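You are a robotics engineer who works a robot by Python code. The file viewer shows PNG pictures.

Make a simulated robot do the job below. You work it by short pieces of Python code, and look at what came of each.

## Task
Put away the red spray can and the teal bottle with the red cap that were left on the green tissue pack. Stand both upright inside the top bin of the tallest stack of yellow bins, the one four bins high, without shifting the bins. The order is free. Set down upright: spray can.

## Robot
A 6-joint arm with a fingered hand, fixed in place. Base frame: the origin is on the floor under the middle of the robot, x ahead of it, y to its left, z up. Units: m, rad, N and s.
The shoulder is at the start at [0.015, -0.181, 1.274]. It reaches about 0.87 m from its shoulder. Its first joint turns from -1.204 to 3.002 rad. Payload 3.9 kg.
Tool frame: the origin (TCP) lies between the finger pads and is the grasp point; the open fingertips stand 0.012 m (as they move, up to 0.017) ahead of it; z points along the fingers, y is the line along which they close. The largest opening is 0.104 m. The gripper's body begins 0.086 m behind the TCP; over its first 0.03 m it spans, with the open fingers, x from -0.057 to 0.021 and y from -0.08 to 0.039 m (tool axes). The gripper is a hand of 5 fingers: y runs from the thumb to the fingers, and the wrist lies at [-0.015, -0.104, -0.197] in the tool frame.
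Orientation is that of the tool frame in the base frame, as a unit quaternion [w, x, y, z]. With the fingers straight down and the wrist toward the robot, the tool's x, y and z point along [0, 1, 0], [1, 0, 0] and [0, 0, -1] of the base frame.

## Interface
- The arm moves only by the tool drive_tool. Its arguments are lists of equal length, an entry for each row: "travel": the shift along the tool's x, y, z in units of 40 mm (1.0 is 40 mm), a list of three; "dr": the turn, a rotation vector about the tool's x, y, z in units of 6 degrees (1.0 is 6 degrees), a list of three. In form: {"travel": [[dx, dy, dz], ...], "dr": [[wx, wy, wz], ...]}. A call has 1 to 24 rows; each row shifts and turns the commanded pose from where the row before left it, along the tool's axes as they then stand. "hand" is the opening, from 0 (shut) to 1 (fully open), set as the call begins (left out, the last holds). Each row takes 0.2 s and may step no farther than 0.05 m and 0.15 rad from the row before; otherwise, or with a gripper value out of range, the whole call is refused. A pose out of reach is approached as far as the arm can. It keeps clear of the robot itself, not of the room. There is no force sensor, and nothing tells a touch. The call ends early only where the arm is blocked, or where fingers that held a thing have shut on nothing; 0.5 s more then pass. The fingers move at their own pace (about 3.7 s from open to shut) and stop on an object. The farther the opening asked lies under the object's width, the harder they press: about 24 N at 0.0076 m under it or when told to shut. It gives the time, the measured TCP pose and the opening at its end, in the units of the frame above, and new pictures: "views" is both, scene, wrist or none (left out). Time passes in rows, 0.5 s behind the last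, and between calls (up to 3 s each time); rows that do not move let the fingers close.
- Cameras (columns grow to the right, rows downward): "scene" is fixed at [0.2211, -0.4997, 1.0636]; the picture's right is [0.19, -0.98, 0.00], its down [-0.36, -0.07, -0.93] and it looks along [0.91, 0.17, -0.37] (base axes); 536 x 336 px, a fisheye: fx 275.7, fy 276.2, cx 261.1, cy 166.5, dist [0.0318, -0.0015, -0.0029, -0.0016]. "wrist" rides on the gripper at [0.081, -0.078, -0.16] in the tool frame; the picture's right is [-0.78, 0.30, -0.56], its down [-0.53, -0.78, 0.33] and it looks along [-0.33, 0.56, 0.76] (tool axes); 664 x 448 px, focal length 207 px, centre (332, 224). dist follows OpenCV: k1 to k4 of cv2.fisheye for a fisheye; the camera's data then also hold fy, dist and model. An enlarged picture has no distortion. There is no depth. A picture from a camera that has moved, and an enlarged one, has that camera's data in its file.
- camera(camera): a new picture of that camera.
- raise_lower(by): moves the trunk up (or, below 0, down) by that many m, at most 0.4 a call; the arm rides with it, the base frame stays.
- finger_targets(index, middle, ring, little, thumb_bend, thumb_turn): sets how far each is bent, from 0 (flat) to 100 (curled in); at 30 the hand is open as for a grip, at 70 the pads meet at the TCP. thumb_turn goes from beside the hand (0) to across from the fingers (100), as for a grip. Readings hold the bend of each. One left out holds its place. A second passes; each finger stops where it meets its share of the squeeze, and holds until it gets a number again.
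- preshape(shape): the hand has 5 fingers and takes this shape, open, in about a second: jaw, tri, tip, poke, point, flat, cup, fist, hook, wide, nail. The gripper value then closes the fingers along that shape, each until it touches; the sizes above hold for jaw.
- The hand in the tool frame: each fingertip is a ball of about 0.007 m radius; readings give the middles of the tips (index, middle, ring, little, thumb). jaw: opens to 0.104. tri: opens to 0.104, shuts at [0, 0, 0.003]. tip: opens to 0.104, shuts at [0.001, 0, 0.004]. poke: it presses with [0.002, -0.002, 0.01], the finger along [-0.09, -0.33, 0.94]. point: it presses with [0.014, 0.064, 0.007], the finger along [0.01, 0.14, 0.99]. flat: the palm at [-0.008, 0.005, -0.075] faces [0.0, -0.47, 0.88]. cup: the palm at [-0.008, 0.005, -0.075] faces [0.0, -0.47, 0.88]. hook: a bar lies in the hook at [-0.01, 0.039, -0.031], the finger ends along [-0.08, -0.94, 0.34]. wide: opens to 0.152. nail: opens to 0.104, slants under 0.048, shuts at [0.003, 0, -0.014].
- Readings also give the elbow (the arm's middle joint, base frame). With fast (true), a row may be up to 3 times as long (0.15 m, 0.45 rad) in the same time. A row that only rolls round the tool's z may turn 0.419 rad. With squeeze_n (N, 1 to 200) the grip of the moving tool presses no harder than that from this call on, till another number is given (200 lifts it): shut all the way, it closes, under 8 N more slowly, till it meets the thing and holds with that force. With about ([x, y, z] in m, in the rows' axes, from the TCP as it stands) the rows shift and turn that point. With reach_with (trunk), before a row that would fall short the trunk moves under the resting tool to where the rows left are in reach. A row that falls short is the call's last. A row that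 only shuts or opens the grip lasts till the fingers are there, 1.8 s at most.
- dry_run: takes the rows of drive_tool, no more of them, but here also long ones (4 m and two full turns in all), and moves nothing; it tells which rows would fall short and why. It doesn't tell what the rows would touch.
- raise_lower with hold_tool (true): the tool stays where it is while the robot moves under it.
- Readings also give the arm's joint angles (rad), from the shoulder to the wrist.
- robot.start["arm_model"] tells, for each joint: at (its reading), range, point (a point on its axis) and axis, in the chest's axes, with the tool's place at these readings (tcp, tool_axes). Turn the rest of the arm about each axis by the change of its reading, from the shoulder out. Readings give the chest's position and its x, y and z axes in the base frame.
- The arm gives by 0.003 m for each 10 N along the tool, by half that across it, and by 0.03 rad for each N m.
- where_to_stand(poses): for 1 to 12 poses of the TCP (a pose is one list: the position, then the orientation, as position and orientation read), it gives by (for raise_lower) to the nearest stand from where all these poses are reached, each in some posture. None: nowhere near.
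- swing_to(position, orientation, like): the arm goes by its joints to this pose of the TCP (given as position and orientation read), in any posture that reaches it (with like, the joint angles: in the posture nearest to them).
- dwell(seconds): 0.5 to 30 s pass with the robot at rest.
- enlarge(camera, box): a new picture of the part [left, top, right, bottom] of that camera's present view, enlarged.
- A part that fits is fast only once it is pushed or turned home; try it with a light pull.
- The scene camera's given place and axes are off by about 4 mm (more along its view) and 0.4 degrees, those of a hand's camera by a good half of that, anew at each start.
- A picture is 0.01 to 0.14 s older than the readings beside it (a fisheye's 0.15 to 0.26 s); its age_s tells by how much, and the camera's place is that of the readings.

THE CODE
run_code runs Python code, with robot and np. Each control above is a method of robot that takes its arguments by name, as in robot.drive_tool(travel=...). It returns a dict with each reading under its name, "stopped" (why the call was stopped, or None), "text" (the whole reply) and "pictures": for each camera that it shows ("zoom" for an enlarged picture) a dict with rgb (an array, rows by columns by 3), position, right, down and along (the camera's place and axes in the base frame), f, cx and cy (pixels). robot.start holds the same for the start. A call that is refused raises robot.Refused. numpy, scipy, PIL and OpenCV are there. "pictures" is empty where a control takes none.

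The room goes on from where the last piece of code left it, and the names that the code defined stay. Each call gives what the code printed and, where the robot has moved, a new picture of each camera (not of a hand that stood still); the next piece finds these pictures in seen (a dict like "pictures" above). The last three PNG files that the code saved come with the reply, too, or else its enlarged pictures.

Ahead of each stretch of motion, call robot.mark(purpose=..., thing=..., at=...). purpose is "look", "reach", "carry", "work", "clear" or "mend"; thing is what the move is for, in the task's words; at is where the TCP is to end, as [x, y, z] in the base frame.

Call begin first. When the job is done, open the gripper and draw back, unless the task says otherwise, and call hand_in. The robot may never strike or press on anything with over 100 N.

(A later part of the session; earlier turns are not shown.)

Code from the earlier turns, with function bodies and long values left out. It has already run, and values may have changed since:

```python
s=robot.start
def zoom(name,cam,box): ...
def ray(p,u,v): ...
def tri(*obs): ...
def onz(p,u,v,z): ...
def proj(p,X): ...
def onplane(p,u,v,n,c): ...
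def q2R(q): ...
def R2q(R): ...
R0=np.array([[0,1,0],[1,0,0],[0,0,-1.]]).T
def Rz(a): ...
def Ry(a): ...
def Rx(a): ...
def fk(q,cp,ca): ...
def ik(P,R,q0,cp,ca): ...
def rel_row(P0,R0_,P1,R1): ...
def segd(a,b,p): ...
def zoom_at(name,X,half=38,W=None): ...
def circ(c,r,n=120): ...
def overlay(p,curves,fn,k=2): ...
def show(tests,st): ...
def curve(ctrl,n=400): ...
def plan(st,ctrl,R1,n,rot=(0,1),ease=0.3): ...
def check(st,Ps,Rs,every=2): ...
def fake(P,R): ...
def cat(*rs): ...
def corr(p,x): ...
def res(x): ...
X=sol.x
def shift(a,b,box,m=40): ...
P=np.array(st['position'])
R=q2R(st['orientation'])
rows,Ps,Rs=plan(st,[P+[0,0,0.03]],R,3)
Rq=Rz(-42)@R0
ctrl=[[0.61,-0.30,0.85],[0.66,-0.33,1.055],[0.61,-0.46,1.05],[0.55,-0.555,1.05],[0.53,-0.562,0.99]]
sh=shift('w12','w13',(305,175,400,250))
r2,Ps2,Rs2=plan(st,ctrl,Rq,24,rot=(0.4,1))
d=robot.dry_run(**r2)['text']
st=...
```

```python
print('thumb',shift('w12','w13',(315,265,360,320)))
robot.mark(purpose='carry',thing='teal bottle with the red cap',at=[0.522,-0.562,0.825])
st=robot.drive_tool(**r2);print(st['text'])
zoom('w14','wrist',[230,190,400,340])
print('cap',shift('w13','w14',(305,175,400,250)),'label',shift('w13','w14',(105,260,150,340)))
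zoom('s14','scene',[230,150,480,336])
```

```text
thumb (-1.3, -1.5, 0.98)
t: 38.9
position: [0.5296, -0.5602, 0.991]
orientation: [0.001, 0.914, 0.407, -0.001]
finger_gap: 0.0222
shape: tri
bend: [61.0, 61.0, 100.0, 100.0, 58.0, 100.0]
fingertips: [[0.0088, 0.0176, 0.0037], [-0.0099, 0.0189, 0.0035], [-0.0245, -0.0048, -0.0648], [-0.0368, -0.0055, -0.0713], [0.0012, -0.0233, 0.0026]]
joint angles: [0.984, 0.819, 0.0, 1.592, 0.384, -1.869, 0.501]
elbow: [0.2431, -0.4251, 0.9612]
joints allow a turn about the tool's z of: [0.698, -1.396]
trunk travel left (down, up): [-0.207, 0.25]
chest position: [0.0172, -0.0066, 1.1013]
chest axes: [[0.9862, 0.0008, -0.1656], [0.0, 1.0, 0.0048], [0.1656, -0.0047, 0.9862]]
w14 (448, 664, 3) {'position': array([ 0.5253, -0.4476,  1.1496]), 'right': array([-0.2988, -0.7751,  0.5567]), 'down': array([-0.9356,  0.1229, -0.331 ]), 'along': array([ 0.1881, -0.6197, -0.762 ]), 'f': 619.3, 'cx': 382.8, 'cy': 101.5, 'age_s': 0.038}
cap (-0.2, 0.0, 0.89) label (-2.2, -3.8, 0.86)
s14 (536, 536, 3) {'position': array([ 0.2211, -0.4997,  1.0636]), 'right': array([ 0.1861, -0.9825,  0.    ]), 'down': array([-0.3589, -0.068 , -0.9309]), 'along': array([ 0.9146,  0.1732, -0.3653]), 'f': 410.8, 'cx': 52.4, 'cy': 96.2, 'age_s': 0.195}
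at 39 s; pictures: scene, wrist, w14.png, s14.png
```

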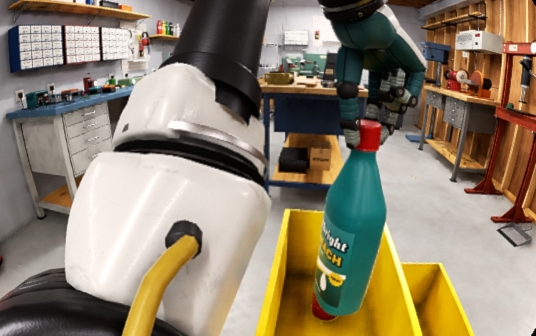

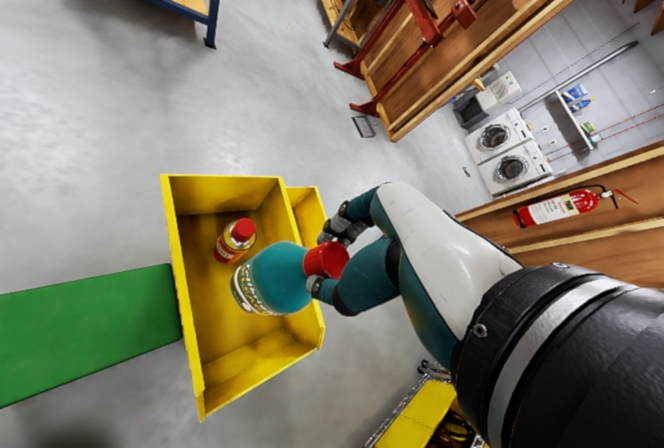

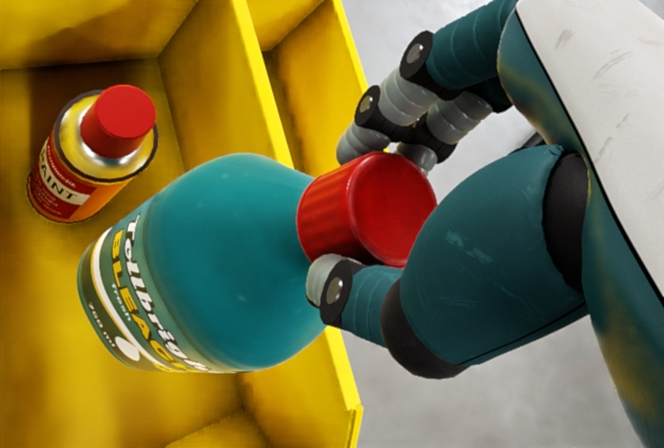

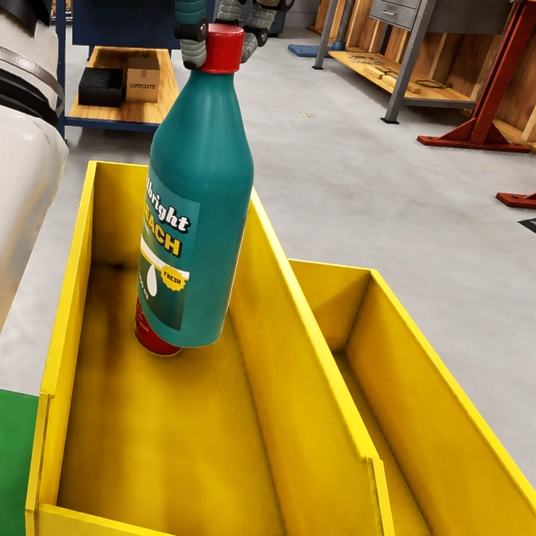

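```python
Rr=Rz(-52)@R0
ra,Ps,Rs=plan(st,[[0.524,-0.562,0.92],[0.523,-0.562,0.830]],Rr,7,rot=(0,0.6))
rb,_,_=plan(fake(Ps[-1],Rr),[[0.523,-0.562,0.8235]],Rr,2)
check(st,Ps,Rs,1)
rows=cat(ra,rb)
d=robot.dry_run(**rows)['text'];print(d)
if d.startswith('every'):
    st=robot.drive_tool(**rows);print(st['text'])
    zoom('w15','wrist',[230,190,400,340])
    print('cap',shift('w14','w15',(305,175,400,250)),'label',shift('w14','w15',(105,260,150,340)))
    zoom('s15','scene',[245,290,430,336])
    P=np.array(st['position']);R=q2R(st['orientation'])
    t=P+R@[-0.002,-0.002,-0.014]
    overlay(corr('s15',X),[circ(t,0.016),circ(t-[0,0,0.028],0.017),circ(t-[0,0,0.1],0.04),circ(t-[0,0,0.265],0.037)],'ov1.png')
```

```text
len 0.161 max step 0.029 m 0.053 rad
len 0.006 max step 0.003 m 0.000 rad
0 [ 0.529 -0.56   0.98 ] [ 0.93  0.84  0.    1.61  0.41 -1.84  0.55] 0.0 el [ 0.23 -0.43  0.96] wr [ 0.44 -0.5   1.18] 0.1
1 [ 0.527 -0.561  0.954] [ 0.84  0.85  0.    1.64  0.4  -1.8   0.63] 0.0 el [ 0.22 -0.43  0.94] wr [ 0.44 -0.5   1.15] 0.1
2 [ 0.526 -0.561  0.925] [ 0.76  0.85  0.    1.65  0.38 -1.76  0.71] 0.0 el [ 0.21 -0.43  0.93] wr [ 0.45 -0.49  1.12] 0.11
3 [ 0.524 -0.562  0.896] [ 0.7   0.84  0.    1.64  0.34 -1.72  0.77] 0.0 el [ 0.2  -0.43  0.92] wr [ 0.45 -0.49  1.09] 0.12
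4 [ 0.524 -0.562  0.867] [ 0.62  0.83  0.    1.64  0.34 -1.66  0.81] 0.0 el [ 0.18 -0.43  0.91] wr [ 0.45 -0.49  1.06] 0.12
5 [ 0.523 -0.562  0.841] [ 0.57  0.82  0.    1.63  0.33 -1.6   0.83] 0.0 el [ 0.17 -0.43  0.9 ] wr [ 0.45 -0.49  1.04] 0.13
6 [ 0.523 -0.562  0.83 ] [ 0.55  0.81  0.    1.62  0.32 -1.57  0.84] 0.0 el [ 0.17 -0.42  0.9 ] wr [ 0.45 -0.49  1.03] 0.14
every row is in reach
fingertips at the last pose, as now bent (base frame): [[0.542, -0.571, 0.819], [0.528, -0.583, 0.819], [0.501, -0.573, 0.888], [0.491, -0.581, 0.894], [0.511, -0.543, 0.82]]
t: 41.0
position: [0.5249, -0.5616, 0.8252]
orientation: [0.002, 0.946, 0.325, 0.001]
finger_gap: 0.0226
shape: tri
bend: [62.0, 61.0, 100.0, 100.0, 58.0, 100.0]
fingertips: [[0.0088, 0.0176, 0.0037], [-0.0099, 0.0189, 0.0035], [-0.0245, -0.0048, -0.0648], [-0.0368, -0.0055, -0.0713], [-0.0011, -0.0228, 0.0033]]
joint angles: [0.562, 0.789, 0.0, 1.609, 0.286, -1.571, 0.826]
elbow: [0.1727, -0.4143, 0.8945]
joints allow a turn about the tool's z of: [1.571, -1.92]
trunk travel left (down, up): [-0.207, 0.25]
chest position: [0.0162, -0.0054, 1.1012]
chest axes: [[0.9863, 0.0007, -0.1648], [0.0, 1.0, 0.0042], [0.1648, -0.0041, 0.9863]]
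w15 (448, 664, 3) {'position': array([ 0.5389, -0.4485,  0.9836]), 'right': array([-0.4324, -0.7083,  0.5579]), 'down': array([-0.898 ,  0.282 , -0.3379]), 'along': array([ 0.0821, -0.6471, -0.7579]), 'f': 619.3, 'cx': 382.8, 'cy': 101.5, 'age_s': 0.028}
cap (4.0, 1.1, 0.94) label (5.4, 6.6, 0.69)
s15 (536, 536, 3) {'position': array([ 0.2211, -0.4997,  1.0636]), 'right': array([ 0.1861, -0.9825,  0.    ]), 'down': array([-0.3589, -0.068 , -0.9309]), 'along': array([ 0.9146,  0.1732, -0.3653]), 'f': 616.2, 'cx': 40.5, 'cy': -127.2, 'age_s': 0.184}
at 41 s; pictures: scene, wrist, w15.png, s15.png, ov1.png
```

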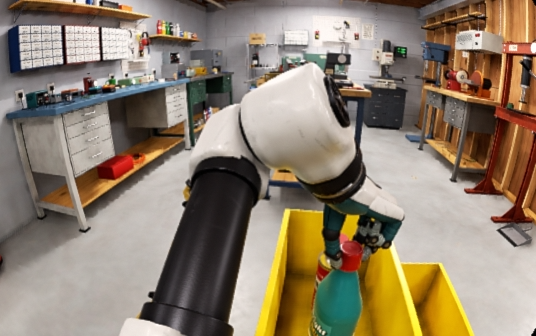

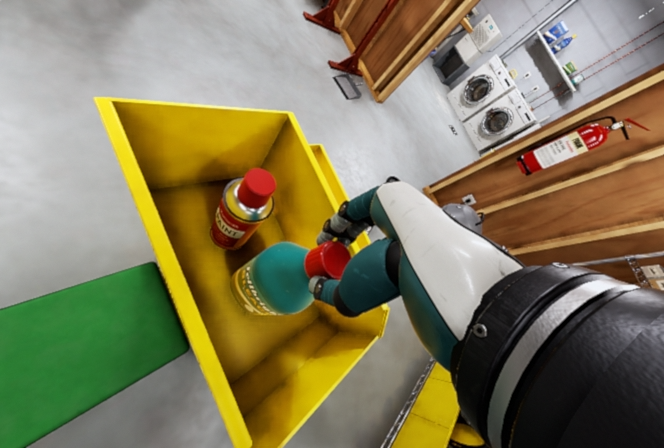

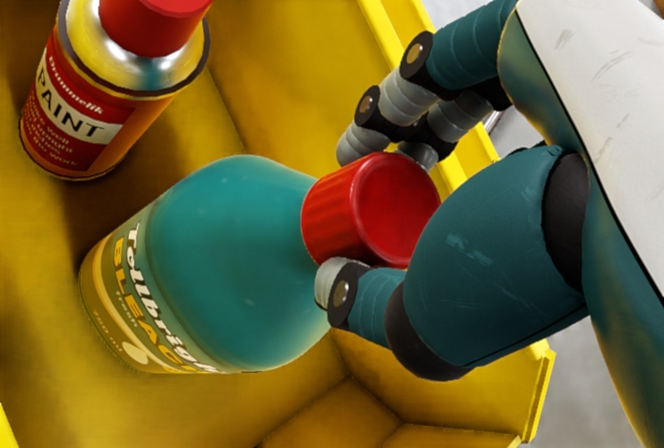

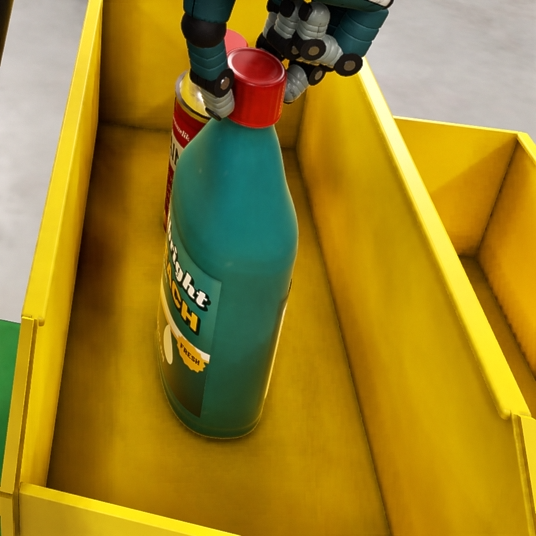

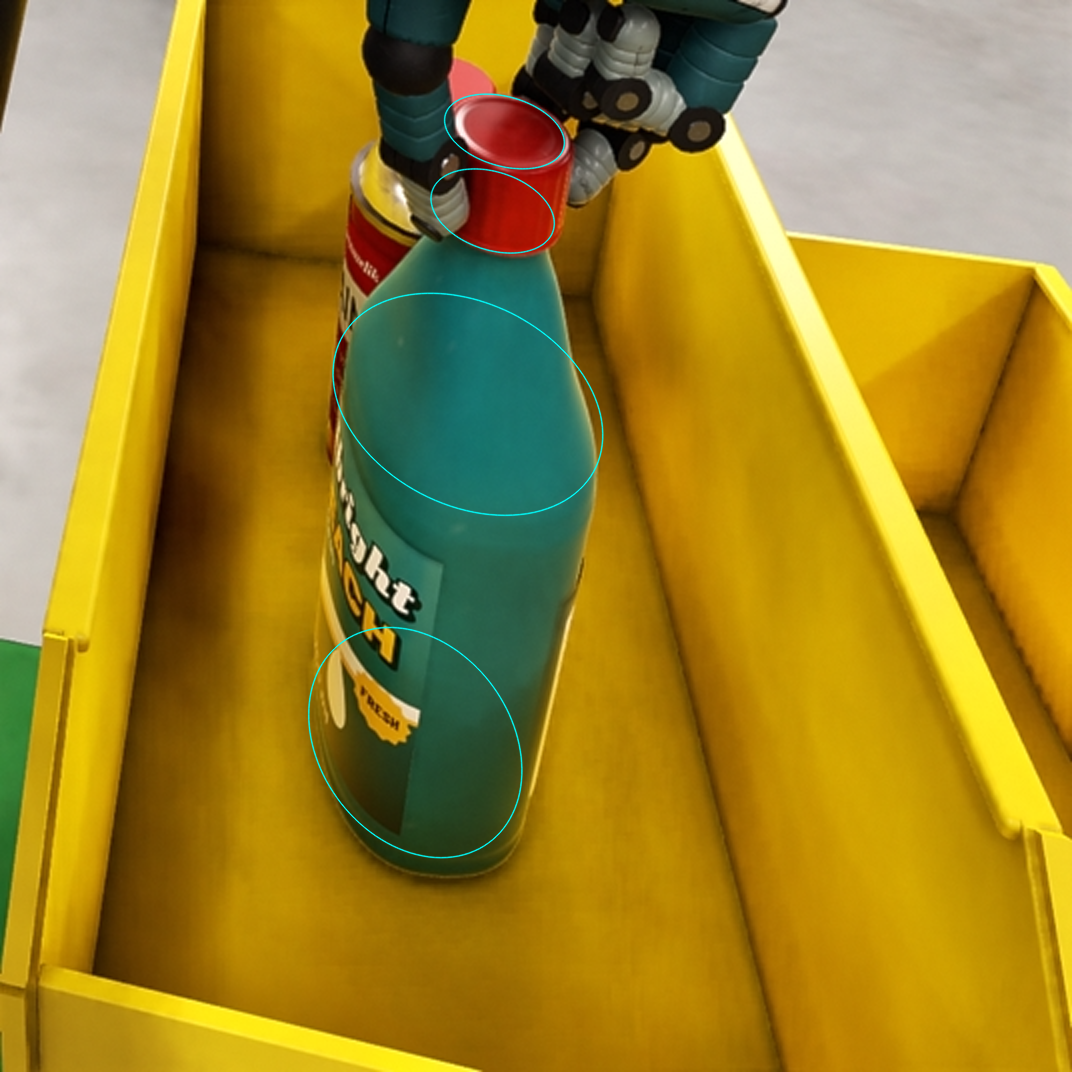

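```python
robot.mark(purpose='clear',thing='teal bottle with the red cap',at=[0.49,-0.42,0.92])
st=robot.drive_tool(travel=[[0,0,0]],dr=[[0,0,0]],hand=0.68);print(st['finger_gap'],st['position'])
zoom('s16','scene',[245,290,430,336]);sh=shift('s15','s16',(170,250,220,370));print(sh)
P=np.array(st['position'])
rows,Ps,Rs=plan(st,[P+[0,0,0.07],[0.515,-0.53,0.925],[0.49,-0.42,0.92]],Rz(-30)@R0,8,rot=(0.3,1))
check(st,Ps,Rs,1)
d=robot.dry_run(**rows)['text'];print(d)
if d.startswith('every') and st['finger_gap']>0.06 and np.hypot(*sh[:2])<8:
    st=robot.drive_tool(**rows,hand=1.0);print(st['text'])
    zoom('s17','scene',[100,300,480,336])
    zoom('w17','wrist',[150,40,480,340])
```

```text
0.0691 [0.5231, -0.5628, 0.8236]
s16 (536, 536, 3) {'position': array([ 0.2211, -0.4997,  1.0636]), 'right': array([ 0.1861, -0.9825,  0.    ]), 'down': array([-0.3589, -0.068 , -0.9309]), 'along': array([ 0.9146,  0.1732, -0.3653]), 'f': 616.2, 'cx': 40.5, 'cy': -127.2, 'age_s': 0.177}
(-0.8, -0.3, 0.97)
len 0.205 max step 0.033 m 0.087 rad
0 [ 0.523 -0.563  0.834] [ 0.56  0.81  0.    1.61  0.32 -1.57  0.83] 0.0 el [ 0.17 -0.42  0.9 ] wr [ 0.45 -0.49  1.03] 0.14
1 [ 0.522 -0.559  0.861] [ 0.61  0.83  0.    1.65  0.33 -1.64  0.82] 0.0 el [ 0.18 -0.43  0.91] wr [ 0.45 -0.49  1.06] 0.13
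2 [ 0.519 -0.544  0.889] [ 0.64  0.84  0.    1.71  0.36 -1.73  0.81] 0.0 el [ 0.18 -0.43  0.91] wr [ 0.44 -0.47  1.09] 0.12
3 [ 0.513 -0.518  0.908] [ 0.63  0.87  0.    1.82  0.43 -1.78  0.8 ] 0.0 el [ 0.18 -0.43  0.92] wr [ 0.43 -0.45  1.11] 0.11
4 [ 0.506 -0.488  0.917] [ 0.6   0.88  0.    1.94  0.49 -1.82  0.81] 0.0 el [ 0.17 -0.44  0.92] wr [ 0.42 -0.43  1.11] 0.11
5 [ 0.498 -0.457  0.92 ] [ 0.57  0.88  0.    2.04  0.53 -1.84  0.81] 0.0 el [ 0.17 -0.44  0.91] wr [ 0.4  -0.41  1.12] 0.11
6 [ 0.492 -0.43   0.92 ] [ 0.56  0.86  0.    2.11  0.55 -1.87  0.79] 0.0 el [ 0.17 -0.43  0.91] wr [ 0.4  -0.39  1.12] 0.12
7 [ 0.49 -0.42  0.92] [ 0.55  0.84  0.    2.14  0.55 -1.88  0.78] 0.0 el [ 0.17 -0.43  0.9 ] wr [ 0.39 -0.38  1.12] 0.12
every row is in reach
fingertips at the last pose, as now bent (base frame): [[0.533, -0.433, 0.916], [0.524, -0.448, 0.916], [0.472, -0.437, 0.977], [0.466, -0.446, 0.982], [0.454, -0.398, 0.917]]
t: 44.7
position: [0.4907, -0.419, 0.9214]
orientation: [-0.001, 0.866, 0.5, 0.0]
finger_gap: 0.1032
shape: tri
bend: [31.0, 30.0, 95.0, 96.0, 33.0, 97.0]
fingertips: [[0.009, 0.0571, 0.0029], [-0.0086, 0.059, 0.0035], [-0.0252, -0.0071, -0.0563], [-0.0361, -0.0083, -0.0626], [0.0004, -0.0597, 0.0024]]
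joint angles: [0.586, 0.798, 0.0, 2.131, 0.515, -1.918, 0.747]
elbow: [0.1729, -0.4171, 0.8981]
joints allow a turn about the tool's z of: [0.0, -0.349]
trunk travel left (down, up): [-0.207, 0.25]
chest position: [0.0143, -0.0043, 1.1006]
chest axes: [[0.9864, 0.0005, -0.1644], [0.0, 1.0, 0.0034], [0.1644, -0.0034, 0.9864]]
s17 (536, 536, 3) {'position': array([ 0.2211, -0.4997,  1.0636]), 'right': array([ 0.1861, -0.9825,  0.    ]), 'down': array([-0.3589, -0.068 , -0.9309]), 'along': array([ 0.9146,  0.1732, -0.3653]), 'f': 277.5, 'cx': 209.3, 'cy': 69.2, 'age_s': 0.183}
w17 (448, 664, 3) {'position': array([ 0.462 , -0.3101,  1.0808]), 'right': array([-0.1319, -0.8204,  0.5563]), 'down': array([-0.9409, -0.0731, -0.3307]), 'along': array([ 0.312 , -0.5671, -0.7623]), 'f': 309.6, 'cx': 357.4, 'cy': 274.8, 'age_s': 0.026}
at 45 s; pictures: scene, wrist, s16.png, s17.png, w17.png
```

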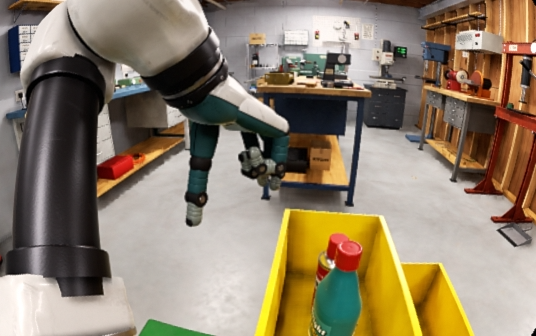

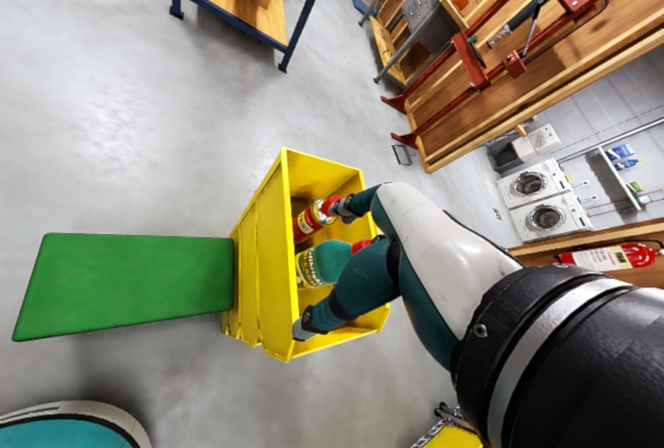

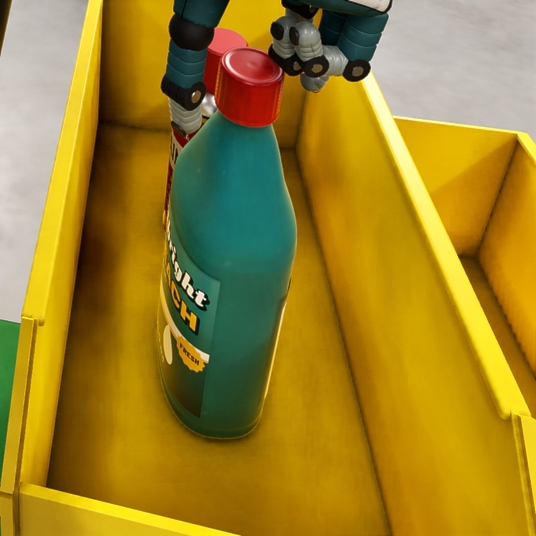

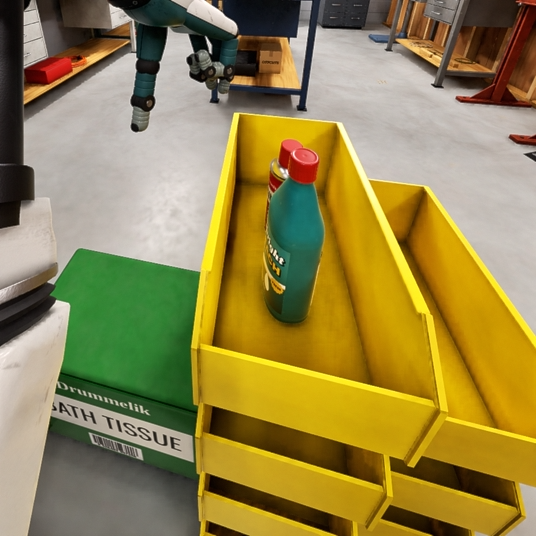

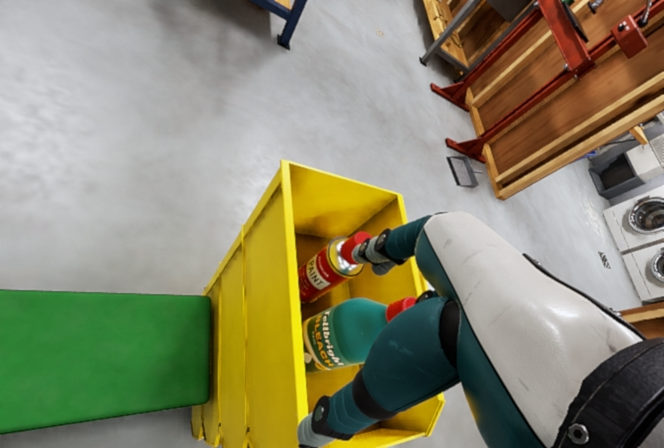

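```python
for n,b in(('bin far left',(222,105,255,135)),('bin near left',(182,325,225,370)),('bin near right',(405,390,455,470)),('other stack',(405,175,445,205)),('pack',(85,405,180,460))):
    print(n,shift('s_all','s17',b,15))
```

```text
bin far left (0.1, -0.3, 0.95)
bin near left (-0.0, -0.0, 0.99)
bin near right (0.0, 0.1, 0.98)
other stack (0.0, 0.0, 1.0)
pack (0.0, -0.0, 0.99)
at 45 s; pictures: none, as the robot has not moved
```

Request:
hand_in()

```text
Handed in.
```

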